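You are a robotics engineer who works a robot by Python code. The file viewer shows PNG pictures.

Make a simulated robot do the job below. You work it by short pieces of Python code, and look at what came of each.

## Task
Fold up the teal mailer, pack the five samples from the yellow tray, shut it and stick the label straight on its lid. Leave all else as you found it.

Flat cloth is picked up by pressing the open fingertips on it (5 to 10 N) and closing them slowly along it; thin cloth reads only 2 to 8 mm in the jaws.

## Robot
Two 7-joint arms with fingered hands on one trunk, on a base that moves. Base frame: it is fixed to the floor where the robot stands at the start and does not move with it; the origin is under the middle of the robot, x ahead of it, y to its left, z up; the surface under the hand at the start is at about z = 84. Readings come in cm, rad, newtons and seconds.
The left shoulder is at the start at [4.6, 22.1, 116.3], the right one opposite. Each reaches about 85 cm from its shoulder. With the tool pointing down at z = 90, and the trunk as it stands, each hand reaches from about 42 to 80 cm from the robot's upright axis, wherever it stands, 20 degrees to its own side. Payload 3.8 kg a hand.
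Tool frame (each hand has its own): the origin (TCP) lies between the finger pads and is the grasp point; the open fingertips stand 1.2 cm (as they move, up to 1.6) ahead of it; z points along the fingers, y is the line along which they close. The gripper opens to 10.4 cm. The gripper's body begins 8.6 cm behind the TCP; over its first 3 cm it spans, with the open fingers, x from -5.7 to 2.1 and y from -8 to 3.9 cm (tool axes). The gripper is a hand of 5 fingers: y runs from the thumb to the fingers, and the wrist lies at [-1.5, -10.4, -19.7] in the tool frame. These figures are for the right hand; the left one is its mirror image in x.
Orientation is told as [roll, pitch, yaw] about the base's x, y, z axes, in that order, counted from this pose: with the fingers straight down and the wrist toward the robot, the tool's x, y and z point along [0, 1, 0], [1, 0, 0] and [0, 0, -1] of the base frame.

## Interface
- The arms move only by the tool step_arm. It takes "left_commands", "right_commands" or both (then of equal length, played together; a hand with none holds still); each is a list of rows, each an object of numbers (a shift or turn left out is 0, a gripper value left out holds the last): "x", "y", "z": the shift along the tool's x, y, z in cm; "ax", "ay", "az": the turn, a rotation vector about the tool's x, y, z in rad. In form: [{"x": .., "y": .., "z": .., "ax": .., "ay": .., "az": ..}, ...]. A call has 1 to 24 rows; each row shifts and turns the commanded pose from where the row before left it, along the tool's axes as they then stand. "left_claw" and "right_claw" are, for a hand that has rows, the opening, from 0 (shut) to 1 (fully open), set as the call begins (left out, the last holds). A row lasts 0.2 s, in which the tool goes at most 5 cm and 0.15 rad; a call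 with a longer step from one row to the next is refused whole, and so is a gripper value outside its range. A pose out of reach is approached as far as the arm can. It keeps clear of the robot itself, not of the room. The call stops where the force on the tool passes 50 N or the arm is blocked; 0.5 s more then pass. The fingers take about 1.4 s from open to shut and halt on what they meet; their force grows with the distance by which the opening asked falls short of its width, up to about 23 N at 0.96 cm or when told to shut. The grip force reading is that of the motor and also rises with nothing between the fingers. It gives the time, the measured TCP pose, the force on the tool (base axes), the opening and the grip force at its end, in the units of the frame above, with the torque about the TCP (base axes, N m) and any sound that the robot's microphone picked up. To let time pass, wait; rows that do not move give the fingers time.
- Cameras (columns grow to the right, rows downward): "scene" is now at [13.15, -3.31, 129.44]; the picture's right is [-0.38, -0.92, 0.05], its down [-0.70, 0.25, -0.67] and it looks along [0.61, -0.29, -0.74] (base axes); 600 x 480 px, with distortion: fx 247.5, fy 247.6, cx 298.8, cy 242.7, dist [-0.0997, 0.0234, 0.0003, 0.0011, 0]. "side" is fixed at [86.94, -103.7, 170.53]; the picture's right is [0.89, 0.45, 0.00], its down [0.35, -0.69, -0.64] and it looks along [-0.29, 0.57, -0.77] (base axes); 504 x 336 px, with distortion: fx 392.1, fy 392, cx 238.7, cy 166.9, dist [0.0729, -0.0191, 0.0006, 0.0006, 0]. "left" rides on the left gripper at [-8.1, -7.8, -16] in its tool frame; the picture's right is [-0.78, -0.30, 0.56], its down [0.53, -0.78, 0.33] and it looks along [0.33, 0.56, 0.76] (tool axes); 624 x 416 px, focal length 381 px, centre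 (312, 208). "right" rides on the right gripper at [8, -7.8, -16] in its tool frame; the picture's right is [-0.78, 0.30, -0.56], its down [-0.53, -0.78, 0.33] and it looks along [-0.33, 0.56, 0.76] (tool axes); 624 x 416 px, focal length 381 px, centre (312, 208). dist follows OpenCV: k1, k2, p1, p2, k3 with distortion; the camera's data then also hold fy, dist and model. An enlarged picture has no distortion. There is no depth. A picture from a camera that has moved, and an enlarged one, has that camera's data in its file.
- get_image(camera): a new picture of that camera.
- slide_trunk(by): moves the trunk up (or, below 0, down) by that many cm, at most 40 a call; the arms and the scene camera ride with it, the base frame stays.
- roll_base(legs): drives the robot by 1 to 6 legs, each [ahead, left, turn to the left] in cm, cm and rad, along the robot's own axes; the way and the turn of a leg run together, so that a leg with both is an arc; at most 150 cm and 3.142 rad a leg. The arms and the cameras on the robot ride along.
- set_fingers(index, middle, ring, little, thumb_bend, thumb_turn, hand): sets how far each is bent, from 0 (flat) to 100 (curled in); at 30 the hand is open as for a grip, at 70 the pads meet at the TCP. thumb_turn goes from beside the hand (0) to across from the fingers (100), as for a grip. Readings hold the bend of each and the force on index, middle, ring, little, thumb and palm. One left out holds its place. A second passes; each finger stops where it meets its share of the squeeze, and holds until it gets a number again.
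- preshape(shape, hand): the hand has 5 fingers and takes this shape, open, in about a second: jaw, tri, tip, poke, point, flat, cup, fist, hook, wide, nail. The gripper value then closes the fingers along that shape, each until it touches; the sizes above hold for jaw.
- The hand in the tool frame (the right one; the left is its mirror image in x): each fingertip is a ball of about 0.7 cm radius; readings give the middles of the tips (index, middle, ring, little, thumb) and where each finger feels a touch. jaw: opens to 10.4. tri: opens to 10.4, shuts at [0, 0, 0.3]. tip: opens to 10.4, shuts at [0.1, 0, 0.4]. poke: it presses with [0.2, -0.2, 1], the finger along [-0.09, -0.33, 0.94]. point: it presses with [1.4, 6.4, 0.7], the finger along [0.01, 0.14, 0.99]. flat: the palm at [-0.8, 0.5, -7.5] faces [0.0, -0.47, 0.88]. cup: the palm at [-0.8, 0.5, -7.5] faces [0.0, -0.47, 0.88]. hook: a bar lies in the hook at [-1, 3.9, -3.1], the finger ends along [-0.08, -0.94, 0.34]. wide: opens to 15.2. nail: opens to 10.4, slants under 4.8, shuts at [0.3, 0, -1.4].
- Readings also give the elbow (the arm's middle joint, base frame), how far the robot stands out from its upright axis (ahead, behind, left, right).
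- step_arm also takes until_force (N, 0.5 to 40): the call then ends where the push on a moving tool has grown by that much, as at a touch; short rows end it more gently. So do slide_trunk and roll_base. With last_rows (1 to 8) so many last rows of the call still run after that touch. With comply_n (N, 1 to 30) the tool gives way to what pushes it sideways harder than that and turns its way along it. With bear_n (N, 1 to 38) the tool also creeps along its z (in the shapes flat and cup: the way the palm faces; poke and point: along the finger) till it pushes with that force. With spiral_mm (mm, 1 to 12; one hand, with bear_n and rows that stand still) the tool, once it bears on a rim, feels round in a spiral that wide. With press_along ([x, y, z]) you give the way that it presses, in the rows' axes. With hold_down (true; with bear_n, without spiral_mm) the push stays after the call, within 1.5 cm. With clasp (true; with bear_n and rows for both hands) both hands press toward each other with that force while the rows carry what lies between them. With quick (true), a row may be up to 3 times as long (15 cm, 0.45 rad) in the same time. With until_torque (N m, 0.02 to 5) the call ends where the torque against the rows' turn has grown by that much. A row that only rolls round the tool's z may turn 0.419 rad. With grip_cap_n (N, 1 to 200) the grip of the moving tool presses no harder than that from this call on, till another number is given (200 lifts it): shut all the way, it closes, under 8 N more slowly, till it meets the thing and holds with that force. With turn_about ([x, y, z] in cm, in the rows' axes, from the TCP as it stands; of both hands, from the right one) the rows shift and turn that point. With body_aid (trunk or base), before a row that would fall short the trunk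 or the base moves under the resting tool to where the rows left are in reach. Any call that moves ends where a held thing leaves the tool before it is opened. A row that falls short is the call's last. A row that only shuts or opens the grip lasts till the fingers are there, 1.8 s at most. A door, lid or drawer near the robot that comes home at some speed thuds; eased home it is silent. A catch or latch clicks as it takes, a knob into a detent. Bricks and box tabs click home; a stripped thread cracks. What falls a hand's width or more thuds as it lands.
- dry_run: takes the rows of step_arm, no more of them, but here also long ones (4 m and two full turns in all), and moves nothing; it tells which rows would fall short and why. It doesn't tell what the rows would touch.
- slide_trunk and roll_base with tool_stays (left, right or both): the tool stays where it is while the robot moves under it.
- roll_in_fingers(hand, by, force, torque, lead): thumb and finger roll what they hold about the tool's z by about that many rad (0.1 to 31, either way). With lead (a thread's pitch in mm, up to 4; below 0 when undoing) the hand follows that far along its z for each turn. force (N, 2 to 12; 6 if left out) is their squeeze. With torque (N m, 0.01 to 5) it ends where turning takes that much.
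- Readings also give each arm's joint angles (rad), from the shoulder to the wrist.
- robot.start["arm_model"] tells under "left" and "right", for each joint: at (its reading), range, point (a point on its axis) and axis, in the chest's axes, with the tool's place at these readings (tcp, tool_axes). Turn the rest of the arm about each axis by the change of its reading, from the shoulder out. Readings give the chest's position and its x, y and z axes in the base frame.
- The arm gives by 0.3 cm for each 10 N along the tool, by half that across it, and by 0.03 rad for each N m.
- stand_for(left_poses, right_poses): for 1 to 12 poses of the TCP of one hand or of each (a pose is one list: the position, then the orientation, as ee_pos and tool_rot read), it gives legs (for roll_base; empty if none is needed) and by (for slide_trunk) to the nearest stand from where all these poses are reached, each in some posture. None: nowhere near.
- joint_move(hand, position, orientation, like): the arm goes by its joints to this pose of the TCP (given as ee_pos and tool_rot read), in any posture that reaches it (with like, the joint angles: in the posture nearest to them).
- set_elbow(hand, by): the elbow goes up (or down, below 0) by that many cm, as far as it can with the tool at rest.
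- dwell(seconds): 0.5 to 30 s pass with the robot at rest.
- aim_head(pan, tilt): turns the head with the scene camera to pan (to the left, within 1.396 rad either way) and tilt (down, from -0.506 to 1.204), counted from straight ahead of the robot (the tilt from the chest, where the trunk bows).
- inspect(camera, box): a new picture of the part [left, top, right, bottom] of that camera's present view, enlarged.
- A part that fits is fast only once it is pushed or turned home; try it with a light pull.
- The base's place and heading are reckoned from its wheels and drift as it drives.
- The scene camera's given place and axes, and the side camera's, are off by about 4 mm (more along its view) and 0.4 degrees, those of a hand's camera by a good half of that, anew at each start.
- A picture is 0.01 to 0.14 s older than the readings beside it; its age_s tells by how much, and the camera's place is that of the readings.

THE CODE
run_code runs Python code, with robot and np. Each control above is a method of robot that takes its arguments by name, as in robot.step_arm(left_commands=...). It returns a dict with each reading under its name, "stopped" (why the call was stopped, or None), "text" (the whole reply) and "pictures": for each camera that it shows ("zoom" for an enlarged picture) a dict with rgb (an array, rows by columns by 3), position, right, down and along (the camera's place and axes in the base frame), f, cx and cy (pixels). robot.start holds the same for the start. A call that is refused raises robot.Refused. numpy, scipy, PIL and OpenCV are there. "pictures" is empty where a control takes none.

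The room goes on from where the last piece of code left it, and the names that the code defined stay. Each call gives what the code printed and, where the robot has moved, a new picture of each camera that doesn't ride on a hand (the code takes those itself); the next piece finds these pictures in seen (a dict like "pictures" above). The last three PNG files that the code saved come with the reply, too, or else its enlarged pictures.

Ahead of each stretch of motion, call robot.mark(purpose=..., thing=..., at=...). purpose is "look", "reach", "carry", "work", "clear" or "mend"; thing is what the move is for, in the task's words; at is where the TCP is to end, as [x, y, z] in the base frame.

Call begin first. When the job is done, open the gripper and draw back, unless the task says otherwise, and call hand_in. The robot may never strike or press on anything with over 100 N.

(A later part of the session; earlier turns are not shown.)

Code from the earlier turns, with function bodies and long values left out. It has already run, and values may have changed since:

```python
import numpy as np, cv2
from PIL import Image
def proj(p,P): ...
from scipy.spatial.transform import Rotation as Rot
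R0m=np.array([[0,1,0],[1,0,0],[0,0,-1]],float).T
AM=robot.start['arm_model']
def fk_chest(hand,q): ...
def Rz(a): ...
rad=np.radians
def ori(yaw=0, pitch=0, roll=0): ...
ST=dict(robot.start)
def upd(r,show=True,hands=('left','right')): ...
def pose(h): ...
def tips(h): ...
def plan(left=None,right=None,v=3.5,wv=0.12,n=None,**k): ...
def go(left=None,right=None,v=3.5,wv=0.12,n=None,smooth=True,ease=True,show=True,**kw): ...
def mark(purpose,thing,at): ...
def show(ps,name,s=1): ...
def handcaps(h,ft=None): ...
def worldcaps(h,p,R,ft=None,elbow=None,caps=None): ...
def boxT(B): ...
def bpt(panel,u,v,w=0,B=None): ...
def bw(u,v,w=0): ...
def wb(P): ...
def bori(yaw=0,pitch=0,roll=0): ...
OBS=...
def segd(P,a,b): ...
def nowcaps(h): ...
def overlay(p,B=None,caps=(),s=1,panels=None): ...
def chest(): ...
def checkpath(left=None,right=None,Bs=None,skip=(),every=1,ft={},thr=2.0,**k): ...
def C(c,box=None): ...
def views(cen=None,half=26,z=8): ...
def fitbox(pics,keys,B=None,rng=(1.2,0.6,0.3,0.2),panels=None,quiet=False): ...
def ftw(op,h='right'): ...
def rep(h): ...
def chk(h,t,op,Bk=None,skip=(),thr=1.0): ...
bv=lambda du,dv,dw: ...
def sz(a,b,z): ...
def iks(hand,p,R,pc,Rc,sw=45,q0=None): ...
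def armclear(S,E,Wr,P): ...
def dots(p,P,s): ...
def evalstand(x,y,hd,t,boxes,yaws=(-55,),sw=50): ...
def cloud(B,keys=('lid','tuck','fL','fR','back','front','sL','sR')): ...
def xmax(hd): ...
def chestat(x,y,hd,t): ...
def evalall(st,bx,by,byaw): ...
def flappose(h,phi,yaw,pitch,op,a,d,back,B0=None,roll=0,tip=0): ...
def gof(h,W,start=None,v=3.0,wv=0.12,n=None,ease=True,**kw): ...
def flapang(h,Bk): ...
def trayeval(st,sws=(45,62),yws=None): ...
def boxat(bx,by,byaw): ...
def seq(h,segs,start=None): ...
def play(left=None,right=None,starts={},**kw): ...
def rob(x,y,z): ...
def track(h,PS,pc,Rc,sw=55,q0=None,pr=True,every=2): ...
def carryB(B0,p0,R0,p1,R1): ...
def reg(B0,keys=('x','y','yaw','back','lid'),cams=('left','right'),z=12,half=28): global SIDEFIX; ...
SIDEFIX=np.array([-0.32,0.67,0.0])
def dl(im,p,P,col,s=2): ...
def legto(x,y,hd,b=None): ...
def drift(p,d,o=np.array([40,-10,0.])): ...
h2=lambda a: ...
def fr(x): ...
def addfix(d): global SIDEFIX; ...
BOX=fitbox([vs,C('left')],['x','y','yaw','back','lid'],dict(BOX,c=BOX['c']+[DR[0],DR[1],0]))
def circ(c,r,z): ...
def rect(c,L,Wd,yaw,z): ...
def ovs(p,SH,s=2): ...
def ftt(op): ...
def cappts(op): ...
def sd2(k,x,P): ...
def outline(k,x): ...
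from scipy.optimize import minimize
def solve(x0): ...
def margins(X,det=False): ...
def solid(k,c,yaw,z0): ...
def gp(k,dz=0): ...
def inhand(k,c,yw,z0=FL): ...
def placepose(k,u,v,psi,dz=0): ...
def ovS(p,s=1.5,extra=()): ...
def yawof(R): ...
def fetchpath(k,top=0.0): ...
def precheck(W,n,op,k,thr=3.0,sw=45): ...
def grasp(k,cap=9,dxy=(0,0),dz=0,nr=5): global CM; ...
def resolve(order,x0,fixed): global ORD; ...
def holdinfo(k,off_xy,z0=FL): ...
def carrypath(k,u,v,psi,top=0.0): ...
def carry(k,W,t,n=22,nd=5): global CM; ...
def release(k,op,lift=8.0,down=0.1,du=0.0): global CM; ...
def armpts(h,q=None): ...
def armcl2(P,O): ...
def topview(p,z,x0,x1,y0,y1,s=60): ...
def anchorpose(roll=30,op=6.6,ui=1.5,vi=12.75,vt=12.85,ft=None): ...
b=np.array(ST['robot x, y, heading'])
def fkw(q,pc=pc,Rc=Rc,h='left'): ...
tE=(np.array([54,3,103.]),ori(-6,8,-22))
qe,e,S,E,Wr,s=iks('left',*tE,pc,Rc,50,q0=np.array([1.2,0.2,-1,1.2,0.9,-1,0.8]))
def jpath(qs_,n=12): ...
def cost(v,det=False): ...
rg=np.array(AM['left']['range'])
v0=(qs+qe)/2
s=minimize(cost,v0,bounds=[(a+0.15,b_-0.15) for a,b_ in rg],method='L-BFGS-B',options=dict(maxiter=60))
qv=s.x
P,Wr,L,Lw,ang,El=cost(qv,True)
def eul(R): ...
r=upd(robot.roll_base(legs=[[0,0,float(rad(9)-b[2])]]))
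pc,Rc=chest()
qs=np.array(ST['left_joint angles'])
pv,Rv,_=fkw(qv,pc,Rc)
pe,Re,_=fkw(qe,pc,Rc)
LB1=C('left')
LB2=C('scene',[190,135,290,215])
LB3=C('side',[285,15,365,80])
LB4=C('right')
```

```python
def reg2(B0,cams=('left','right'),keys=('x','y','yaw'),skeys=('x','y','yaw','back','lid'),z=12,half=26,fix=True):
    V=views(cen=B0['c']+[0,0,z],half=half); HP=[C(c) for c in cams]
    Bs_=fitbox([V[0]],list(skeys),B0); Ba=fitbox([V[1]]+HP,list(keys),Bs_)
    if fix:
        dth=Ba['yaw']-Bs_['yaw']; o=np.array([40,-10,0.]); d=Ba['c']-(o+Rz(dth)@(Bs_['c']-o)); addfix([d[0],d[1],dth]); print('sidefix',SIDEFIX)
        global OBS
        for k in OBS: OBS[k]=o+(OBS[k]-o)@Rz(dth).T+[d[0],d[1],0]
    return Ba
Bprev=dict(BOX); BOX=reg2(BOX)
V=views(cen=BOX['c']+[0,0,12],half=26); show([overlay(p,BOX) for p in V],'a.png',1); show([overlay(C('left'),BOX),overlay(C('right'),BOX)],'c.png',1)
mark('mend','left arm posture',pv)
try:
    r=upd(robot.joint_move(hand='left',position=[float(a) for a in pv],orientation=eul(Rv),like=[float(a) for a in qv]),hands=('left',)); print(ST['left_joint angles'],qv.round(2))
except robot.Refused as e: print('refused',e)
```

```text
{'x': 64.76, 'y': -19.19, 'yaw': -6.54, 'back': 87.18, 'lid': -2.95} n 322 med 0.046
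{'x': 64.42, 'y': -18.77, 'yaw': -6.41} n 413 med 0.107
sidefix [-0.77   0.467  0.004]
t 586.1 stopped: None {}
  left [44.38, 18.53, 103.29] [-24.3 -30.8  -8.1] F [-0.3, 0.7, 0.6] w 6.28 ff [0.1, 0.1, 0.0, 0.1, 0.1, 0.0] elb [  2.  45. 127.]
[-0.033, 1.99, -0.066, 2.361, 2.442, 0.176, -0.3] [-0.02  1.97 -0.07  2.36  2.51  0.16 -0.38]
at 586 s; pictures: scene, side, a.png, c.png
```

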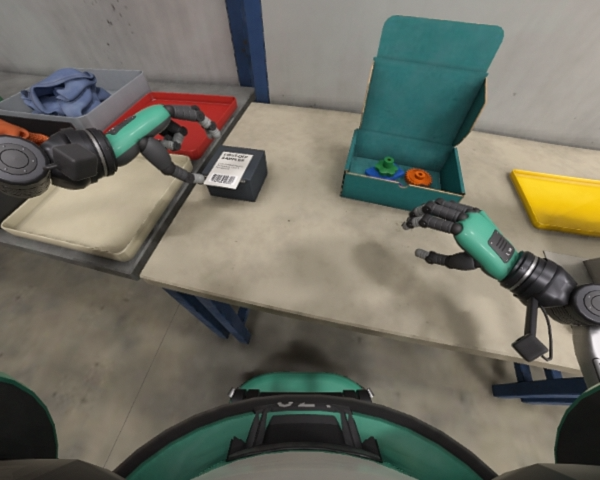

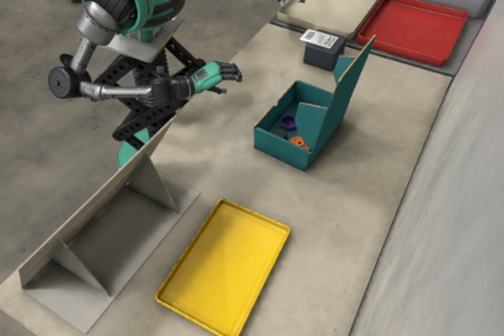

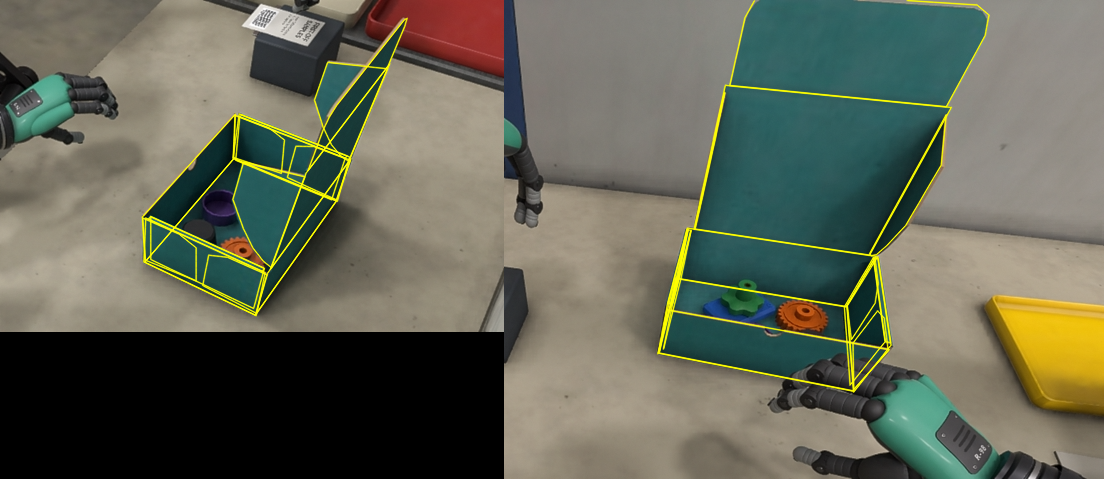

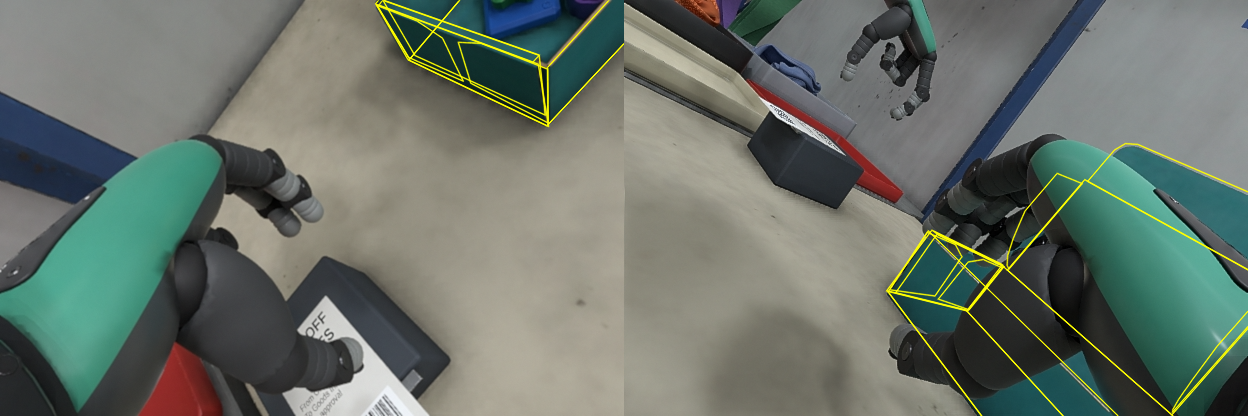

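```python
LB5=C('left'); LB6=C('scene',[190,135,290,215]); LB7=C('side',[285,15,365,80])
qs=np.array(ST['left_joint angles']); print(np.array([fkw(q,pc,Rc)[0] for q in np.linspace(qs,qe,7)]).round())
mark('reach','teal mailer: left wall',pe)
try:
    r=upd(robot.joint_move(hand='left',position=[float(a) for a in pe],orientation=eul(Re),like=[float(a) for a in qe]),hands=('left',)); print(ST['left_joint angles'],qe.round(2))
except robot.Refused as e: print('refused',e)
show([LB5,overlay(C('left'),BOX)],'a.png',1.2)
```

```text
[[ 44.  18. 103.]
 [ 44.  20. 104.]
 [ 45.  19. 103.]
 [ 46.  17. 101.]
 [ 49.  13. 100.]
 [ 52.   8. 100.]
 [ 54.   3. 103.]]
t 589.3 stopped: None {}
  left [54.36, 2.63, 102.58] [-22.   -7.2  -2.8] F [0.3, 0.2, 0.6] w 6.28 ff [0.1, 0.1, 0.0, 0.0, 0.1, 0.1] elb [ 23.  35. 105.]
[1.187, 0.548, -0.908, 1.895, 0.852, -1.276, 0.984] [ 1.06  0.45 -0.75  1.9   0.77 -1.37  0.89]
at 589 s; pictures: scene, side, a.png
```

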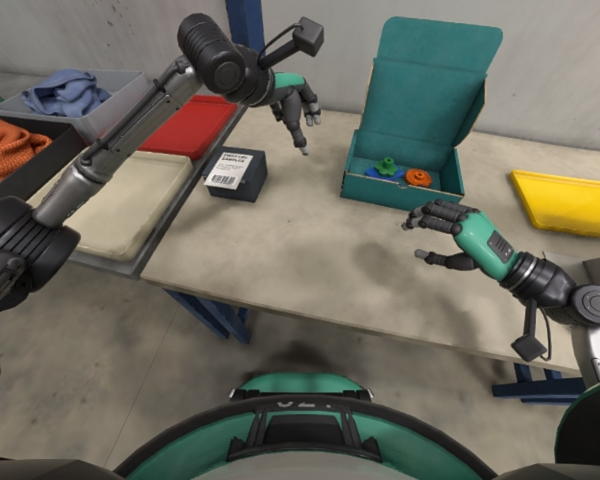

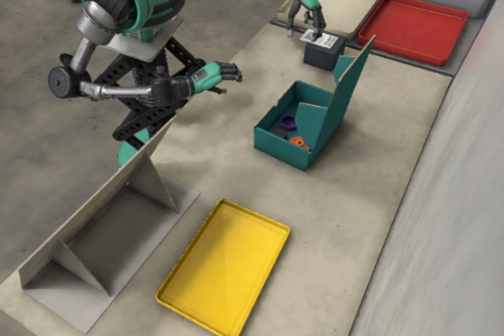

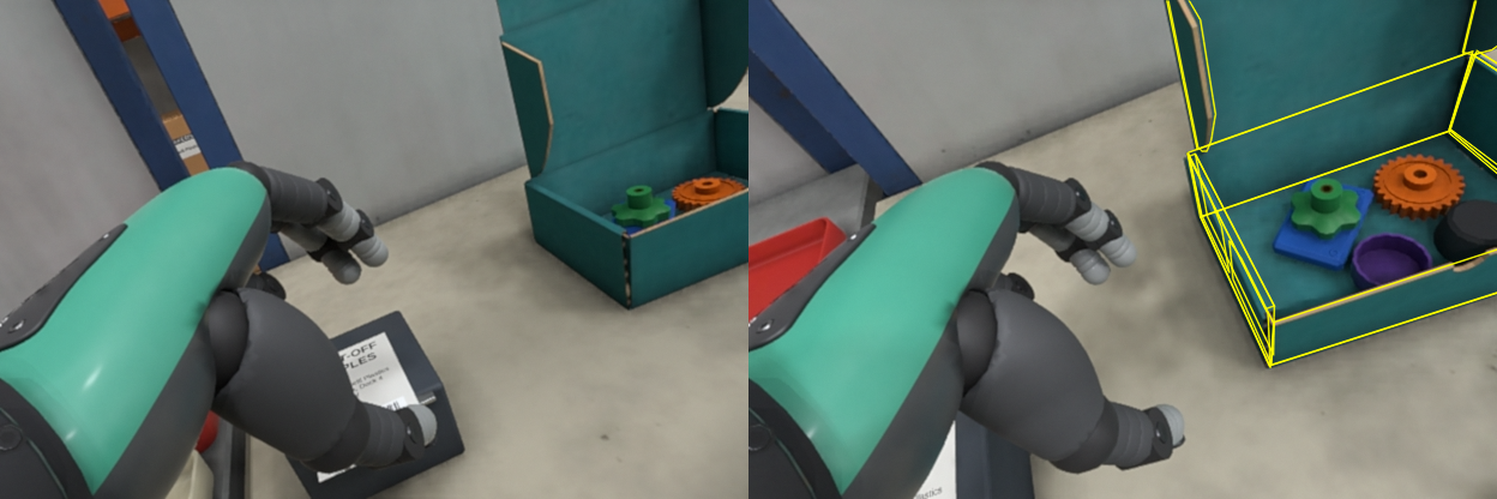

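```python
def Kpt(B): return wb(bpt('lid',33.05,0,0,B))
def tuckpinch(B,pitch,d=1.9,v=-3.0):
    # TCP on the tuck's mid plane, d from the crease
    return (bpt('tuck',33.05+d,v,0,B),bori(0,pitch))
def pdist(cs,B,k):
    T=boxT(B)[k]; P=PPf[k]@T[:3,:3].T+T[:3,3]; return sorted((round(float(segd(P,a,b).min()-r_-0.125),2),n) for n,a,b,r_ in cs)[:3]
PPf={k:np.array([[u,v,0] for u in np.arange(u0,u1+.01,0.15) for v in np.arange(-11,11.01,0.3)]) for k,(u0,u1) in{'tuck':(33.05,40.7),'lid':(16.6,33.05)}.items()}
for op in(0.25,3.5):
  for pt in(0,6,12,18,24):
    t=tuckpinch(BOX,pt); cs=worldcaps('right',*t,caps=handcaps('right',ftw(op,'right'))); print(op,pt,pdist([c for c in cs if c[0] not in('f0c','f1c','f2c','f3c','thc')],BOX,'tuck'))
for n,a,b_,r_ in handcaps('right',ftw(0.25,'right'))[:8]: print(n,a.round(1),b_.round(1),r_)
print(Kpt(BOX),wb(bpt('tuck',40.7,0,0)))
z=C('side',[150,50,240,120]); z2=C('scene',[390,185,520,285]); show([overlay(z,BOX,caps=nowcaps('right'),panels=()),overlay(z2,BOX,caps=nowcaps('right'),panels=())],'a.png',1.3)
```

```text
0.25 0 [(0.4, 'thb'), (0.52, 'f0b'), (0.94, 'f1b')]
0.25 6 [(0.38, 'f0b'), (0.39, 'f0a'), (0.53, 'f3a')]
0.25 12 [(-0.2, 'f0a'), (0.05, 'f3a'), (0.23, 'f0b')]
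0.25 18 [(-0.77, 'f0a'), (-0.4, 'f3a'), (-0.27, 'f2a')]
0.25 24 [(-1.09, 'f0a'), (-0.8, 'f3a'), (-0.77, 'f1a')]
3.5 0 [(1.17, 'palm1'), (1.28, 'palm2'), (1.37, 'palm0')]
3.5 6 [(0.96, 'palm1'), (1.07, 'f0a'), (1.11, 'f3a')]
3.5 12 [(0.53, 'f0a'), (0.71, 'f3a'), (0.78, 'f2a')]
3.5 18 [(0.03, 'f0a'), (0.33, 'f2a'), (0.36, 'f1a')]
3.5 24 [(-0.43, 'f0a'), (-0.08, 'f1a'), (-0.07, 'f2a')]
f0a [ 1.3  2.9 -7.9] [ 0.9  2.5 -3.4] 1.0
f0b [ 0.9  2.5 -3.4] [ 0.7  1.7 -1.1] 0.9
f0c [ 0.7  1.7 -1.1] [0.6 0.8 0.4] 0.72
palm0 [  0.3  -4.3 -11.7] [ 1.3  2.1 -8.3] 1.5
f1a [-0.8  3.2 -7.5] [-1.   3.2 -3. ] 1.0
f1b [-1.   3.2 -3. ] [-1.   2.1 -0.8] 0.9
f1c [-1.   2.1 -0.8] [-1.1  0.8  0.4] 0.72
palm1 [ -1.   -4.3 -11.7] [-0.8  2.4 -7.9] 1.5
[10.459 -0.    24.557] [11.229 -0.    32.168]
at 589 s; pictures: a.png
```

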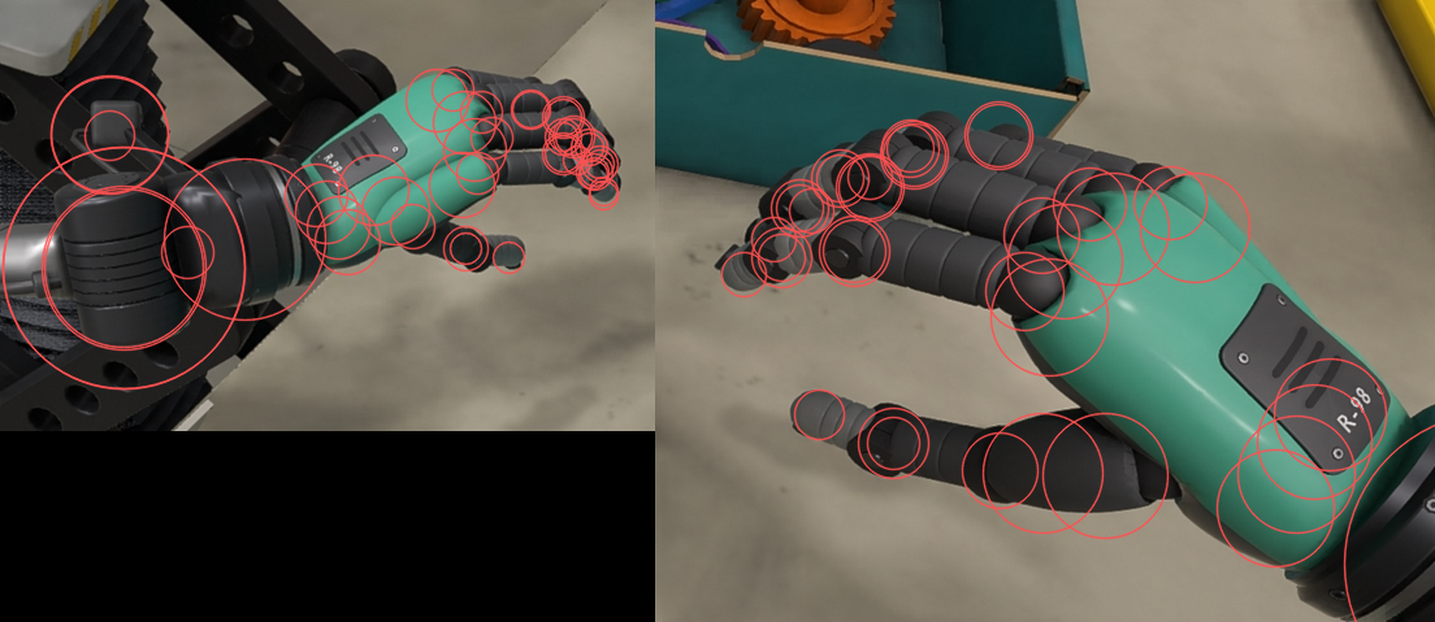

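```python
ftl=ST['left_fingertips']; print(ftl)
tA,yp=anchorpose(-30,ft=ftl,ui=1.3); print(yp,wb(tA[0]))
WL=[(tA[0]+bv(-1.0,1.5,4.5),tA[1]),(tA[0]+[0,0,1.2],tA[1])]
tP=tuckpinch(BOX,10); up=bpt('tuck',34,0,0)-bpt('tuck',33,0,0); tU=(tP[0]+up*8.0,bori(0,14))
WR=[(bw(-17,-1.5,21),bori(38,42)),(bw(-5,-2.5,32.5),bori(14,30)),(bw(5,-3,36.0),bori(2,20)),tU]
checkpath(left=WL,right=WR,thr=3,skip=('table',),v=3.8,ft={'right':ftw(4.3,'right')})
chk('left',tA,6.3,thr=3,skip=('table',))
PS,RW=plan(WL,WR,v=3.8); print(len(RW['left'])); print(robot.dry_run(left_commands=RW['left'],right_commands=RW['right'])['text'])
```

```text
[[-0.83, 3.79, 0.42], [0.79, 3.88, 0.41], [2.51, -0.71, -5.63], [3.65, -0.87, -6.19], [0.01, -3.89, 0.27]]
[ 6.815 -3.192] [-2.557 13.33   9.171]
  row 2 right short 0.7 [-0.28  0.26  0.48  2.51  1.33 -0.98 -0.64]
  row 3 right short 1.4 [ 0.03 -0.04  0.49  2.51  1.07 -1.35 -0.6 ]
  row 4 right short 1.7 [ 0.26 -0.17  0.47  2.51  0.79 -1.53 -0.55]
  row 5 right short 0.8 [ 0.4  -0.11  0.35  2.51  0.54 -1.59 -0.37]
10 left [(2.6, 'f0b', 'fL')]
11 left [(2.3, 'f0b', 'fL')]
12 left [(2.2, 'f0b', 'fL'), (2.3, 'f1c', 'pL'), (2.3, 'f1c', 'sL'), (2.7, 'f0c', 'iL')]
13 left [(1.5, 'f1c', 'pL'), (1.5, 'f1c', 'sL'), (1.9, 'f0c', 'iL'), (2.1, 'f0b', 'fL')]
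13 right [(2.8, 'f0c', 'tuck')]
14 left [(0.9, 'f1c', 'pL'), (0.9, 'f1c', 'sL'), (1.2, 'f0c', 'iL'), (1.4, 'thc', 'efL')]
14 right [(2.0, 'thc', 'tuck')]
[-2.6 13.3  9.2] op 6.3 idx [ 1.3 13.   9. ] th [-6.5 12.9  9.2] [(-0.2, 'f0c', 'pL'), (-0.1, 'f0c', 'sL'), (0.2, 'thc', 'iL'), (0.3, 'thc', 'efL'), (1.0, 'f0c', 'ebL'), (2.0, 'thc', 'front')] ik 0.0 [ 1.21  0.16 -0.98  1.22  0.89 -1.06  0.85]
15
right hand would fall short: row 3, 4, 5, 6, 7, 8 (row 3: joint 4 at its end (1 is at the shoulder); short by 2.5 cm and 0.07 rad; another posture of the arm reaches the last pose; with body_aid the robot looks for a place from which the rows are in reach)
left fingertips at the last pose, as now bent (base frame): [[67.1, -6.2, 94.6], [67.2, -4.8, 93.8], [62.9, -0.2, 98.4], [62.8, 1.1, 98.3], [59.3, -5.2, 94.7]]
right fingertips at the last pose, as now bent (base frame): [[78.5, -22.6, 119.1], [78.4, -24.3, 119.1], [78.1, -25.9, 119.5], [77.9, -27.4, 120.7], [72.6, -22.6, 117.7]]
at 589 s; pictures: scene, side
```

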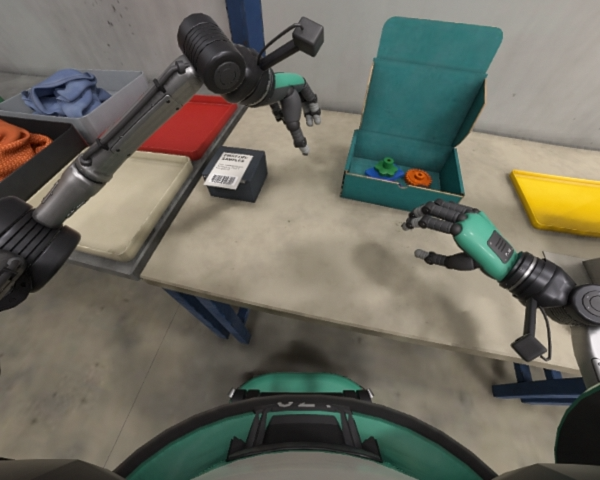

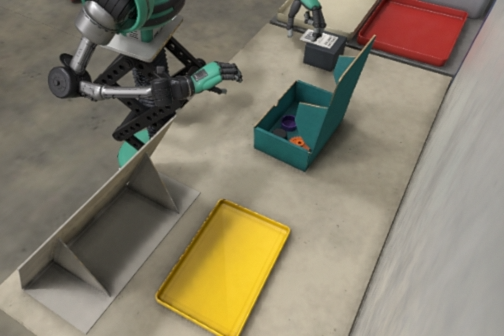

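```python
WR=[(bw(-12,-3,16),bori(38,38)),(bw(-1.5,-3,29.5),bori(14,25)),(bw(5.5,-3,35.6),bori(3,18)),tU]
checkpath(left=WL,right=WR,thr=2.5,skip=('table','pL','sL','iL','efL','fL'),v=3.8,ft={'right':ftw(4.3,'right')})
PS,RW=plan(WL,WR,v=3.8); txt=robot.dry_run(left_commands=RW['left'],right_commands=RW['right'])['text']; print(txt.split('\n')[0])
if txt.startswith('every row'):
    mark('reach','teal mailer: tuck flap',tP[0])
    r=go(left=WL,right=WR,v=3.8,right_claw=0.29); CL_=WL[-1]; CR=WR[-1]; print(ST['right_joint angles'],ST['left_joint angles'])
    V=views(cen=BOX['c']+[0,0,16],half=26); HP=[C('left'),C('right')]
    Bn=fitbox(V+HP,['x','y','yaw','back','lid','tuck'],BOX)
    show([overlay(p,Bn) for p in V],'a.png',1); show([overlay(p,Bn) for p in HP],'c.png',1.2)
```

```text
14 left [(1.9, 'f1c', 'ebL')]
14 right [(2.0, 'thc', 'tuck')]
every row is in reach
t 593.4 stopped: None {"left joints allow a turn about the tool's z of": [1.222, -1.222], "right joints allow a turn about the tool's z of": [1.047, -1.047]}
  left [63.29, -5.15, 94.7] [-30.3   2.5  -1.5] F [0.1, -0.3, 0.3] w 6.28 ff [0.0, 0.0, 0.0, 0.0, 0.0, 0.1] elb [ 28.  25. 104.]
  right [75.53, -22.92, 118.65] [  0.2 -14.   -6.5] F [0.3, 0.5, 0.5] w 4.42 ff [0.0, 0.0, 0.0, 0.0, 0.0, 0.0] elb [ 38. -32. 114.]
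[1.517, 0.407, -0.454, 1.138, 0.353, -1.543, 0.386] [1.22, 0.166, -0.96, 1.251, 0.899, -1.084, 0.85]
{'x': 64.42, 'y': -18.75, 'yaw': -6.28, 'back': 86.29, 'lid': -1.46, 'tuck': 2.76} n 649 med 0.058
at 593 s; pictures: scene, side, a.png, c.png
```

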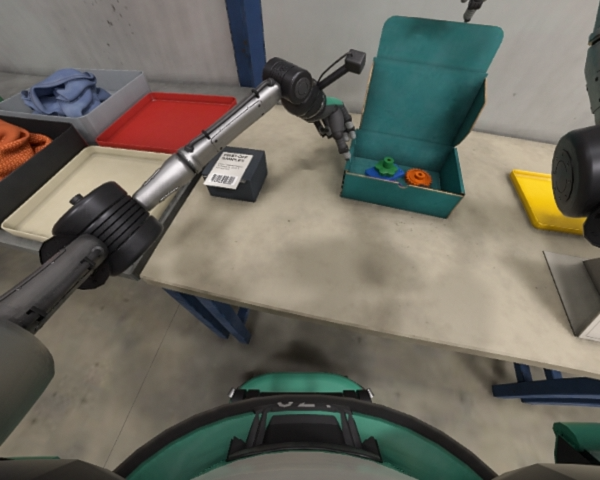

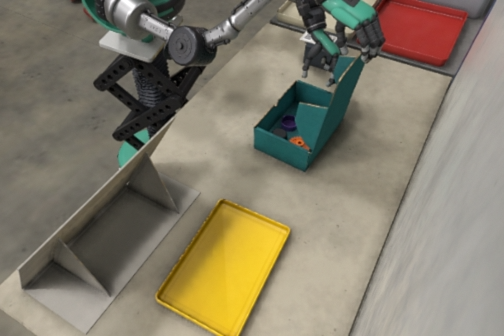

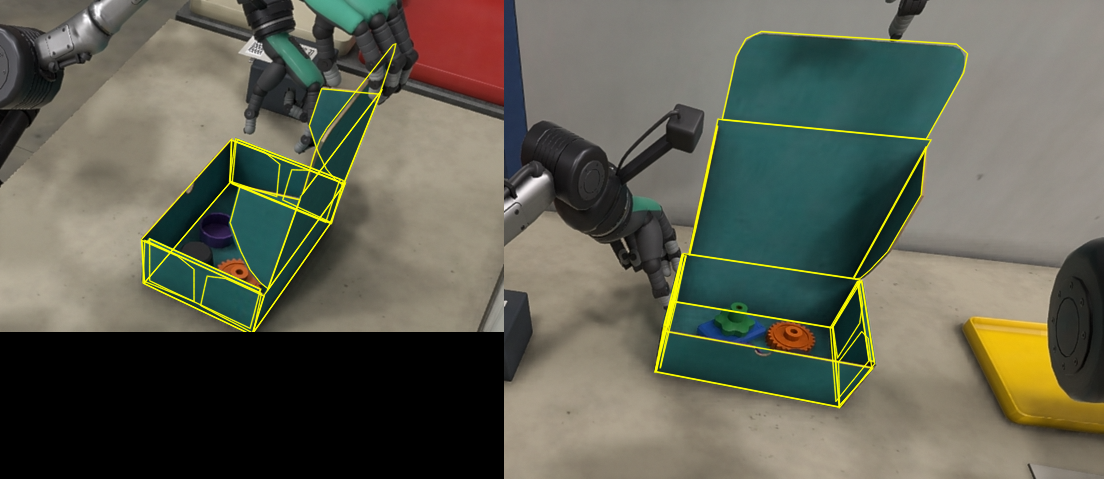

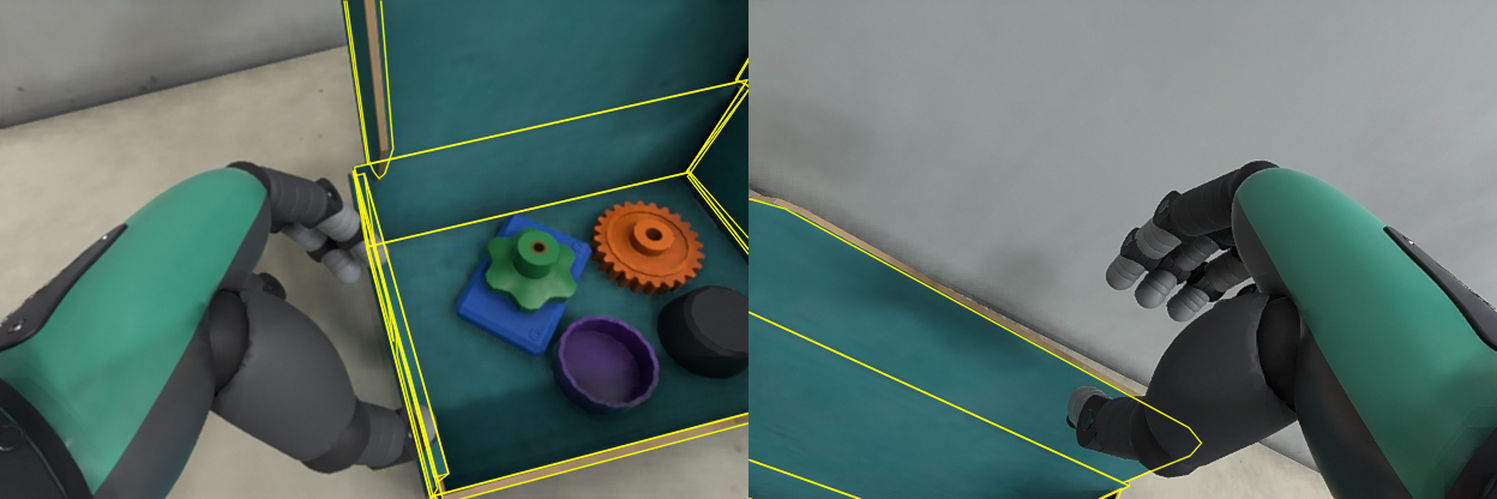

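```python
BOX.update({k:Bn[k] for k in('c','yaw','back','lid','tuck')})
z=C('left',[240,130,420,416]); im=cv2.resize(z['rgb'],None,fx=2,fy=2,interpolation=cv2.INTER_CUBIC)
for v,col in((12.03,(255,255,0)),(12.87,(0,255,255))):
    for u in np.arange(-8,8.1,1): 
        q=(proj(z,bw(u,v,8.3))+0.5)*2; cv2.circle(im,(int(q[0]),int(q[1])),2,col,-1)
tp=tips('left'); print([wb(t_).round(2) for t_ in tp])
for t_,r_ in((tp[0],0.7),(tp[1],0.7),(tp[4],0.8)):
    q=(proj(z,t_)+0.5)*2; cv2.circle(im,(int(q[0]),int(q[1])),int(2*r_*z['f']/((t_-z['position'])@z['along'])),(255,80,80),1)
Image.fromarray(im).save('a.png'); print(wb(z['position']))
```

```text
[array([ 1.25, 12.79, 10.24]), array([ 1.19, 14.19,  9.43]), array([-3.57, 18.34, 13.98]), array([-3.84, 19.59, 13.89]), array([-6.48, 12.95, 10.28])]
[-9.702 13.957 28.74 ]
at 593 s; pictures: a.png
```

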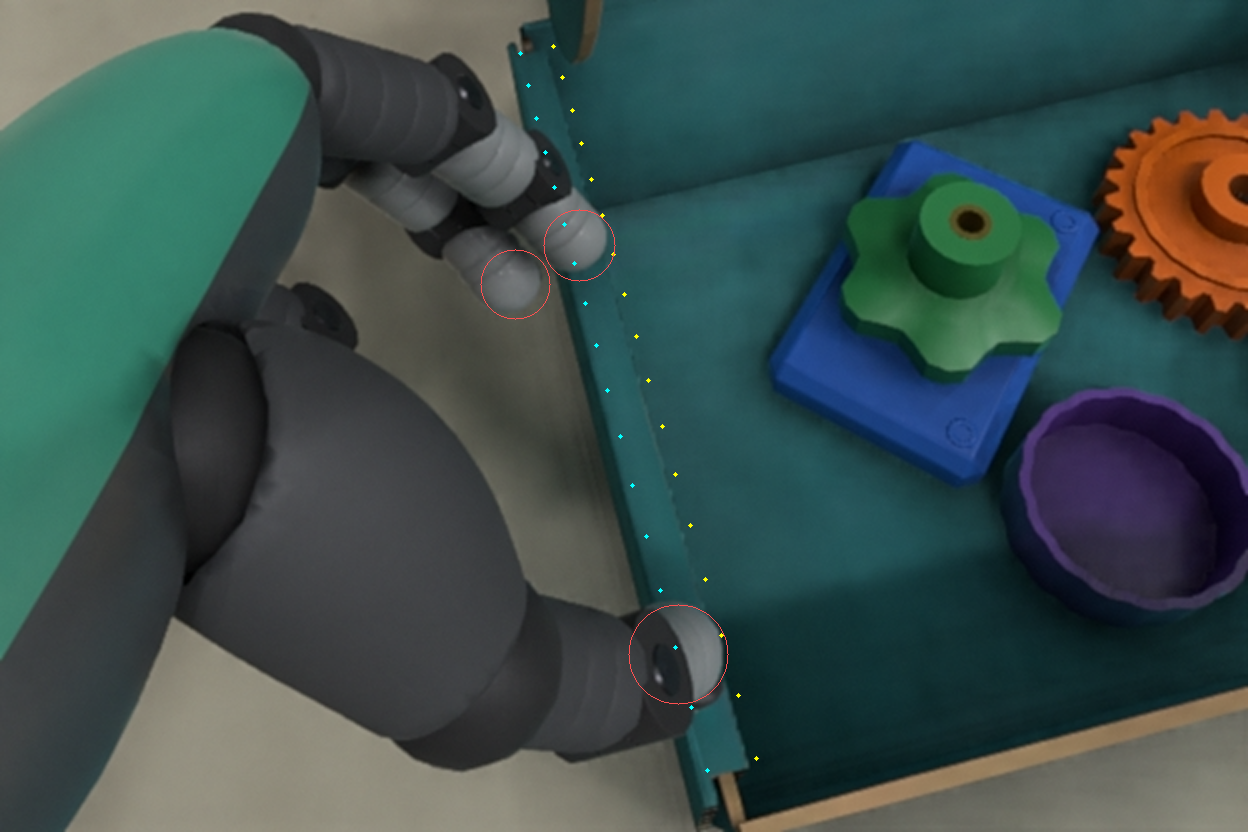

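```python
p,R=pose('left'); dn=R.T@np.array([0,0,-1.]); d=R.T@(bv(0,0.03,-0.55))
mark('work','teal mailer: left wall',p-[0,0,1.3])
r=upd(robot.step_arm(left_commands=[dict(x=float(d[0]),y=float(d[1]),z=float(d[2]))]*2+[{}]*4,bear_n=15,press_along=[float(a) for a in dn],hold_down=True),hands=('left',)); rep('left')
print([wb(t_).round(2) for t_ in tips('left')])
def wallview():
    z=C('left',[240,130,420,416]); im=cv2.resize(z['rgb'],None,fx=1.5,fy=1.5,interpolation=cv2.INTER_CUBIC); return im
Image.fromarray(wallview()).save('a.png')
```

```text
t 595.2 stopped: None {'left_mean force': [0.66, 4.45, 14.19], 'left_still pressing with': 15, 'left_touch': [[-0.94, 4.05, 1.22], None, None, None, [-0.07, -4.32, 1.11]], 'right_mean force': [0.23, 0.07, 0.15], "left joints allow a turn about the tool's z of": [1.222, -1.222]}
  left [63.39, -4.83, 93.05] [-30.6   2.5  -1.4] F [-1.1, 4.6, 15.6] w 6.41 ff [5.4, 0.0, 0.0, 0.0, 9.8, 0.1] elb [ 27.  25. 103.]
left tcp [-2.54 13.73  8.7 ] touch [[1.59, 12.65, 7.95], None, None, None, [-6.83, 12.73, 7.97]] F [-1.1, 4.6, 15.6] [5.4, 0.0, 0.0, 0.0, 9.8, 0.1]
[array([ 1.31, 13.13,  8.6 ]), array([ 1.25, 14.53,  7.78]), array([-3.52, 18.69, 12.3 ]), array([-3.8 , 19.94, 12.2 ]), array([-6.56, 13.19,  8.63])]
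at 595 s; pictures: scene, side, a.png
```

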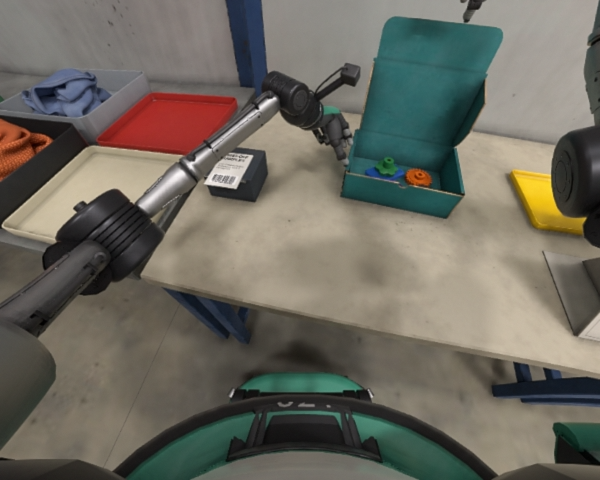

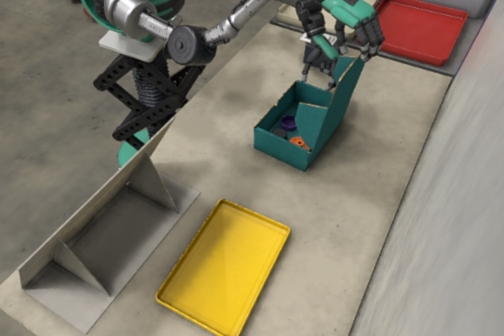

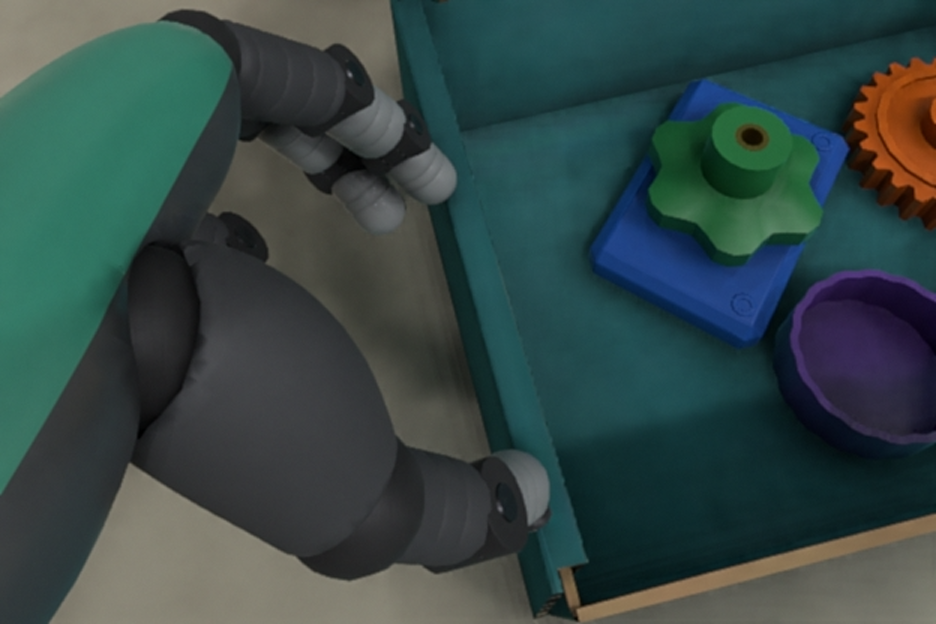

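```python
V=views(cen=BOX['c']+[0,0,16],half=26); HP=[C('left'),C('right')]
Bn=fitbox(V+HP,['x','y','yaw','back','lid','tuck'],BOX); BOX.update({k:Bn[k] for k in('c','yaw','back','lid','tuck')})
tP=tuckpinch(BOX,12,d=2.0); print(wb(tP[0]),Kpt(BOX))
PR=seq('right',[([tP],5)],start=CR)
for t_ in PR: print(pdist(worldcaps('right',*t_,caps=handcaps('right')),BOX,'tuck')[:2],end=' ')
mark('reach','teal mailer: tuck flap',tP[0])
r=play(right=PR,starts={'right':CR}); CR=PR[-1]
if not r['stopped'] and max(r['right_finger forces'])<2:
    r=upd(robot.step_arm(right_commands=[{}]*6,right_claw=0.0,grip_cap_n=11)); rep('right'); print(ST['right_fingertips'])
V=views(cen=BOX['c']+[0,0,20],half=20); show([overlay(V[0],BOX),overlay(C('right'),BOX)],'a.png',1.3)
```

```text
{'x': 64.42, 'y': -18.8, 'yaw': -6.25, 'back': 86.25, 'lid': -1.36, 'tuck': 3.72} n 639 med 0.047
[10.452 -3.    26.566] [10.404  0.    24.567]
[(1.18, 'thc'), (2.71, 'thb')] [(1.36, 'thc'), (2.23, 'thb')] [(1.58, 'thc'), (2.16, 'f3c')] [(1.56, 'f0a'), (1.77, 'thc')] [(0.97, 'f0a'), (1.01, 'palm1')] t 597.5 stopped: None {'left_still pressing with': 15, 'left_touch': [[-0.88, 4.19, 1.05], None, None, None, [-0.1, -4.41, 1.19]], "right joints allow a turn about the tool's z of": [1.222, -1.222]}
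  right [74.57, -22.78, 111.01] [ -0.2 -12.   -6.4] F [0.1, 0.3, 0.5] w 4.42 ff [0.0, 0.0, 0.0, 0.0, 0.1, 0.0] elb [ 36. -33. 109.]
t 600.9 stopped: None {'left_mean force': [0.25, 5.54, 14.8], 'left_still pressing with': 15, 'left_touch': [None, None, None, None, [-0.3, -4.38, 1.03]], 'right_mean force': [-0.2, -0.15, 0.08], 'right_touch': [[0.65, -0.25, 0.28], [-1.09, -0.18, 0.26], [-2.88, -0.11, 0.03], [-4.39, 0.17, -1.27], [-0.05, -0.53, 0.42]], "right joints allow a turn about the tool's z of": [1.222, -1.222]}
  left [63.26, -4.76, 92.92] [-30.8   3.   -1.7] F [2.6, 7.3, 13.3] w 6.32 ff [0.0, 0.0, 0.0, 0.0, 15.7, 0.0] elb [ 27.  25. 103.]
  right [74.59, -22.75, 111.01] [ -0.3 -11.9  -6.2] F [0.0, -0.6, -0.6] w 0.0 ff [4.9, 1.4, 2.6, 1.2, 10.6, 0.0] elb [ 36. -33. 109.]
right tcp [10.54 -2.82 26.66] touch [[10.36, -2.17, 26.33], [10.42, -3.91, 26.37], [10.44, -5.7, 26.62], [10.44, -7.2, 27.96], [10.11, -2.87, 26.14]] F [0.0, -0.6, -0.6] [4.9, 1.4, 2.6, 1.2, 10.6, 0.0]
[[0.57, 0.29, 0.35], [-1.09, 0.38, 0.29], [-2.77, 0.39, 0.12], [-4.41, 0.68, -1.25], [0.0, -1.18, 0.36]]
at 601 s; pictures: scene, side, a.png
```

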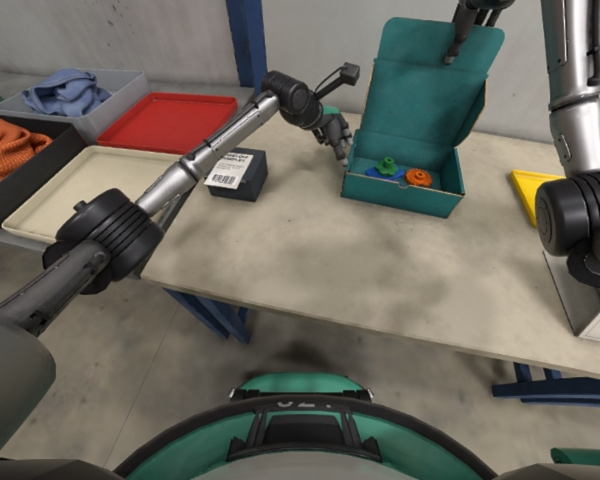

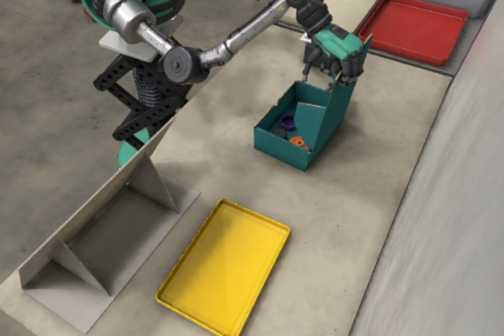

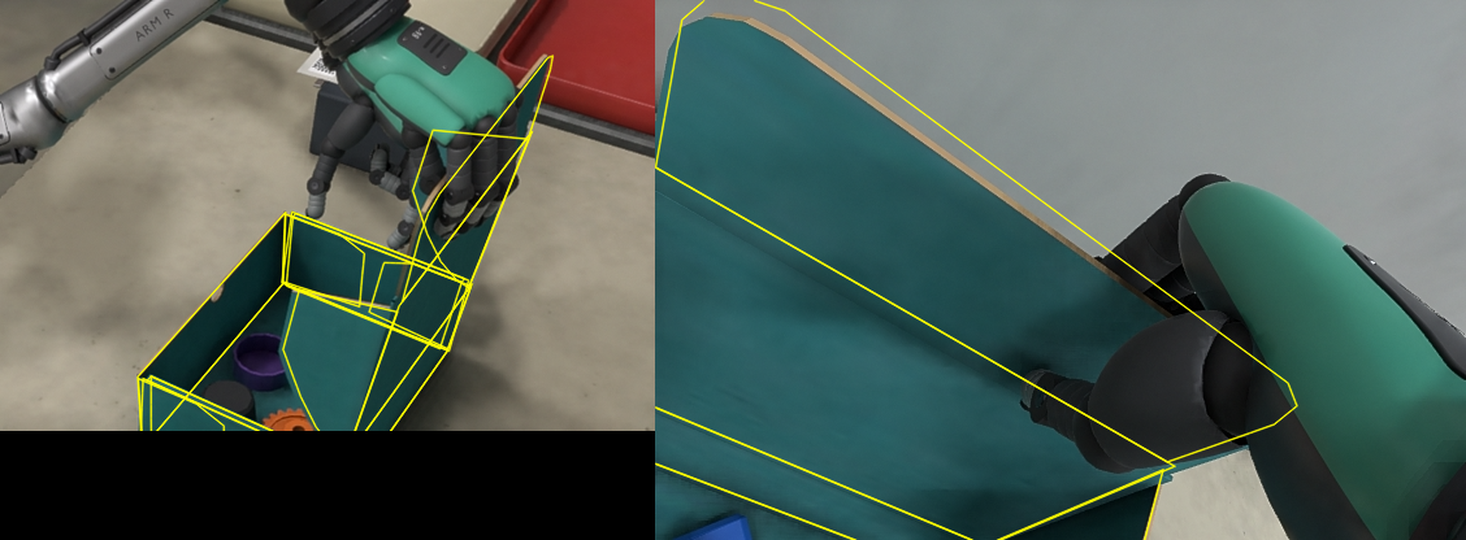

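```python
rep('left'); print([wb(t_).round(2) for t_ in tips('left')])
V=views(cen=BOX['c']+[0,0,6],half=20); pl=C('left')
Bn=fitbox(V+[pl],['x','y','yaw'],BOX)
z=C('left',[240,130,420,416]); im=cv2.resize(z['rgb'],None,fx=2,fy=2,interpolation=cv2.INTER_CUBIC)
for v,col in((12.03,(255,255,0)),(12.87,(0,255,255))):
    for u in np.arange(-8,8.1,1): 
        q=(proj(z,bw(u,v,8.3))+0.5)*2; cv2.circle(im,(int(q[0]),int(q[1])),2,col,-1)
Image.fromarray(im).save('a.png')
show([C('scene',[310,110,400,200]),C('side',[285,45,345,105])],'b.png',1.2)
```

```text
left tcp [-2.68 13.83  8.57] touch [None, None, None, None, [-7.01, 12.7, 8.07]] F [2.6, 7.3, 13.3] [0.0, 0.0, 0.0, 0.0, 15.7, 0.0]
[array([ 1.15, 13.25,  8.57]), array([ 1.11, 14.6 ,  7.61]), array([-3.6 , 18.81, 12.15]), array([-3.86, 20.06, 12.06]), array([-6.62, 13.37,  8.54])]
{'x': 64.4, 'y': -18.81, 'yaw': -6.37} n 557 med 0.052
at 601 s; pictures: a.png, b.png
```

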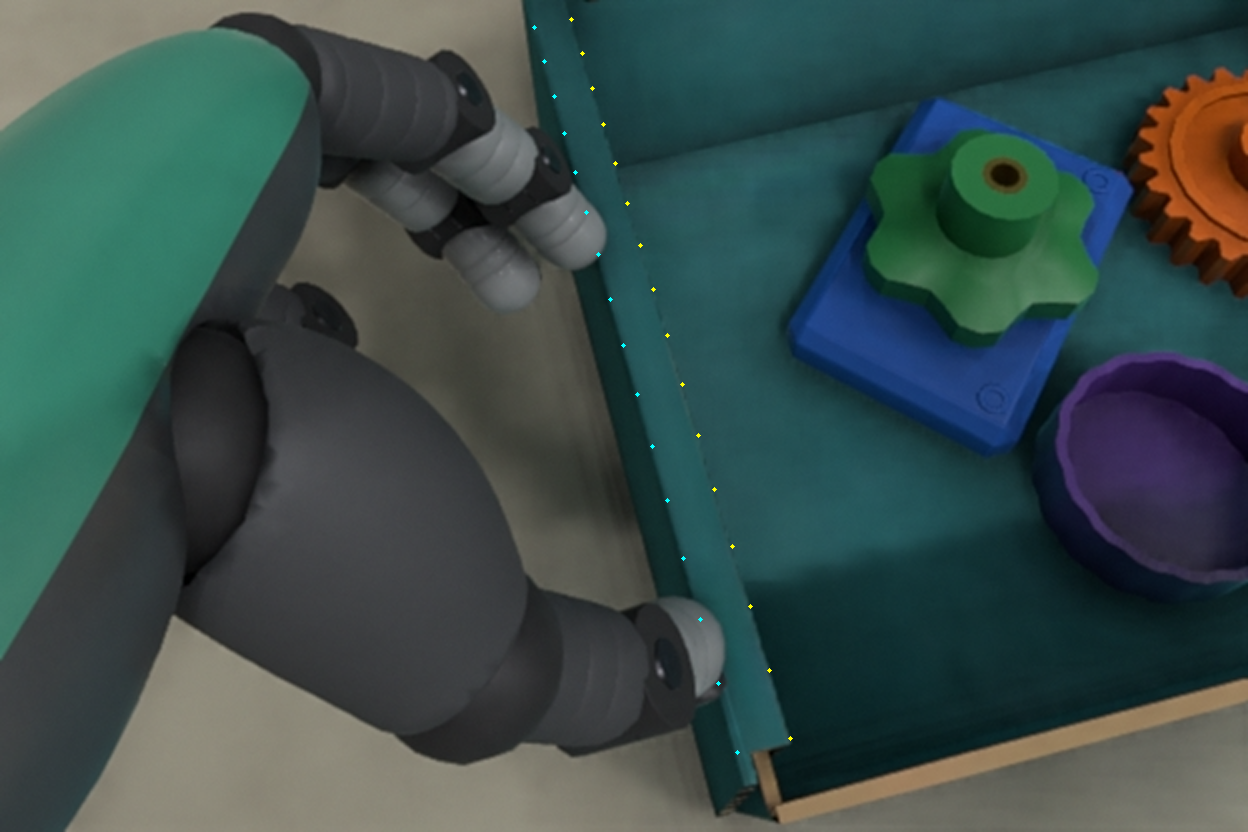

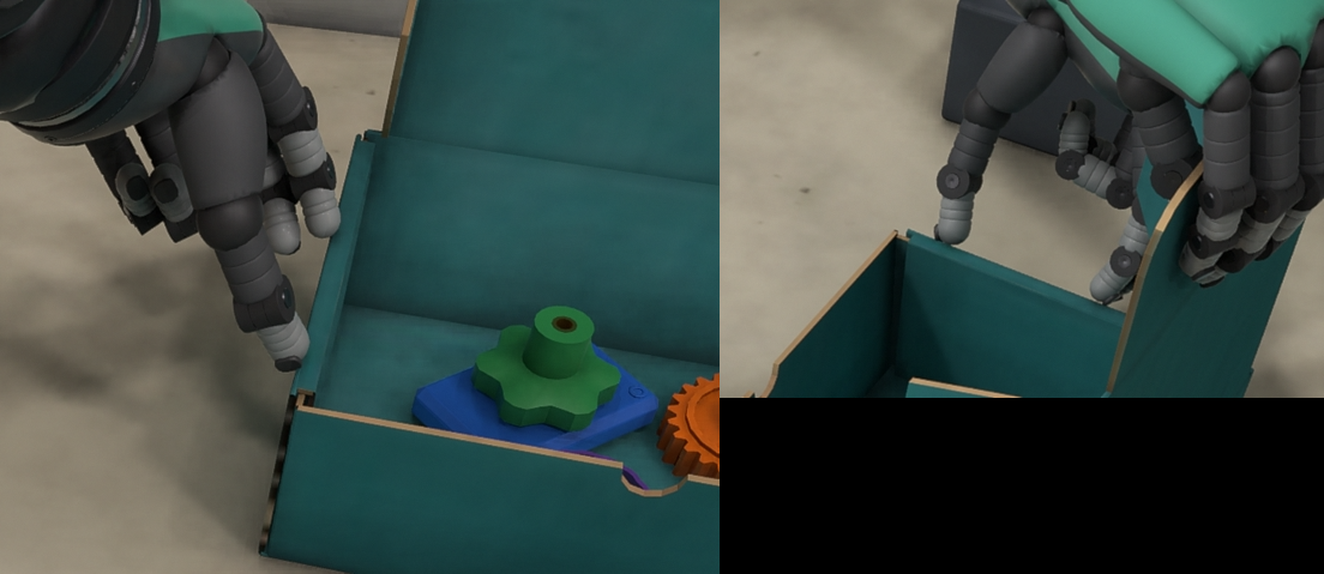

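```python
p,R=pose('left')
def rowsw(R,ds): return [dict(zip('xyz',[float(a) for a in R.T@np.array(d,float)])) for d in ds]
mark('mend','teal mailer: left wall',p+bv(0,-0.8,0.7))
r=upd(robot.step_arm(left_commands=rowsw(R,[bv(0,0,1.0),bv(0.1,-0.2,0.75),bv(0.1,-0.4,0.05)])+[{}]),hands=('left',))
print([wb(t_).round(2) for t_ in tips('left')])
z=C('left',[240,130,420,416]); im=cv2.resize(z['rgb'],None,fx=2,fy=2,interpolation=cv2.INTER_CUBIC)
for v,col in((12.03,(255,255,0)),(12.87,(0,255,255))):
    for u in np.arange(-8,8.1,1): 
        q=(proj(z,bw(u,v,8.4))+0.5)*2; cv2.circle(im,(int(q[0]),int(q[1])),2,col,-1)
Image.fromarray(im).save('a.png')
```

```text
t 601.8 stopped: None {'right_touch': [[0.59, -0.23, 0.3], [-1.06, -0.2, 0.19], [-2.6, -0.05, -0.03], [-4.25, 0.13, -1.35], [-0.03, -0.62, 0.36]], "left joints allow a turn about the tool's z of": [1.222, -1.222]}
  left [63.31, -5.66, 94.02] [-30.3   2.8  -1.4] F [-0.8, 0.4, -0.2] w 6.48 ff [0.1, 0.1, 0.0, 0.0, 0.0, 0.0] elb [ 28.  24. 104.]
[array([ 1.31, 12.27,  9.54]), array([ 1.26, 13.74,  8.73]), array([-3.49, 17.88, 13.3 ]), array([-3.76, 19.13, 13.22]), array([-6.47, 12.46,  9.62])]
at 602 s; pictures: scene, side, a.png
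```

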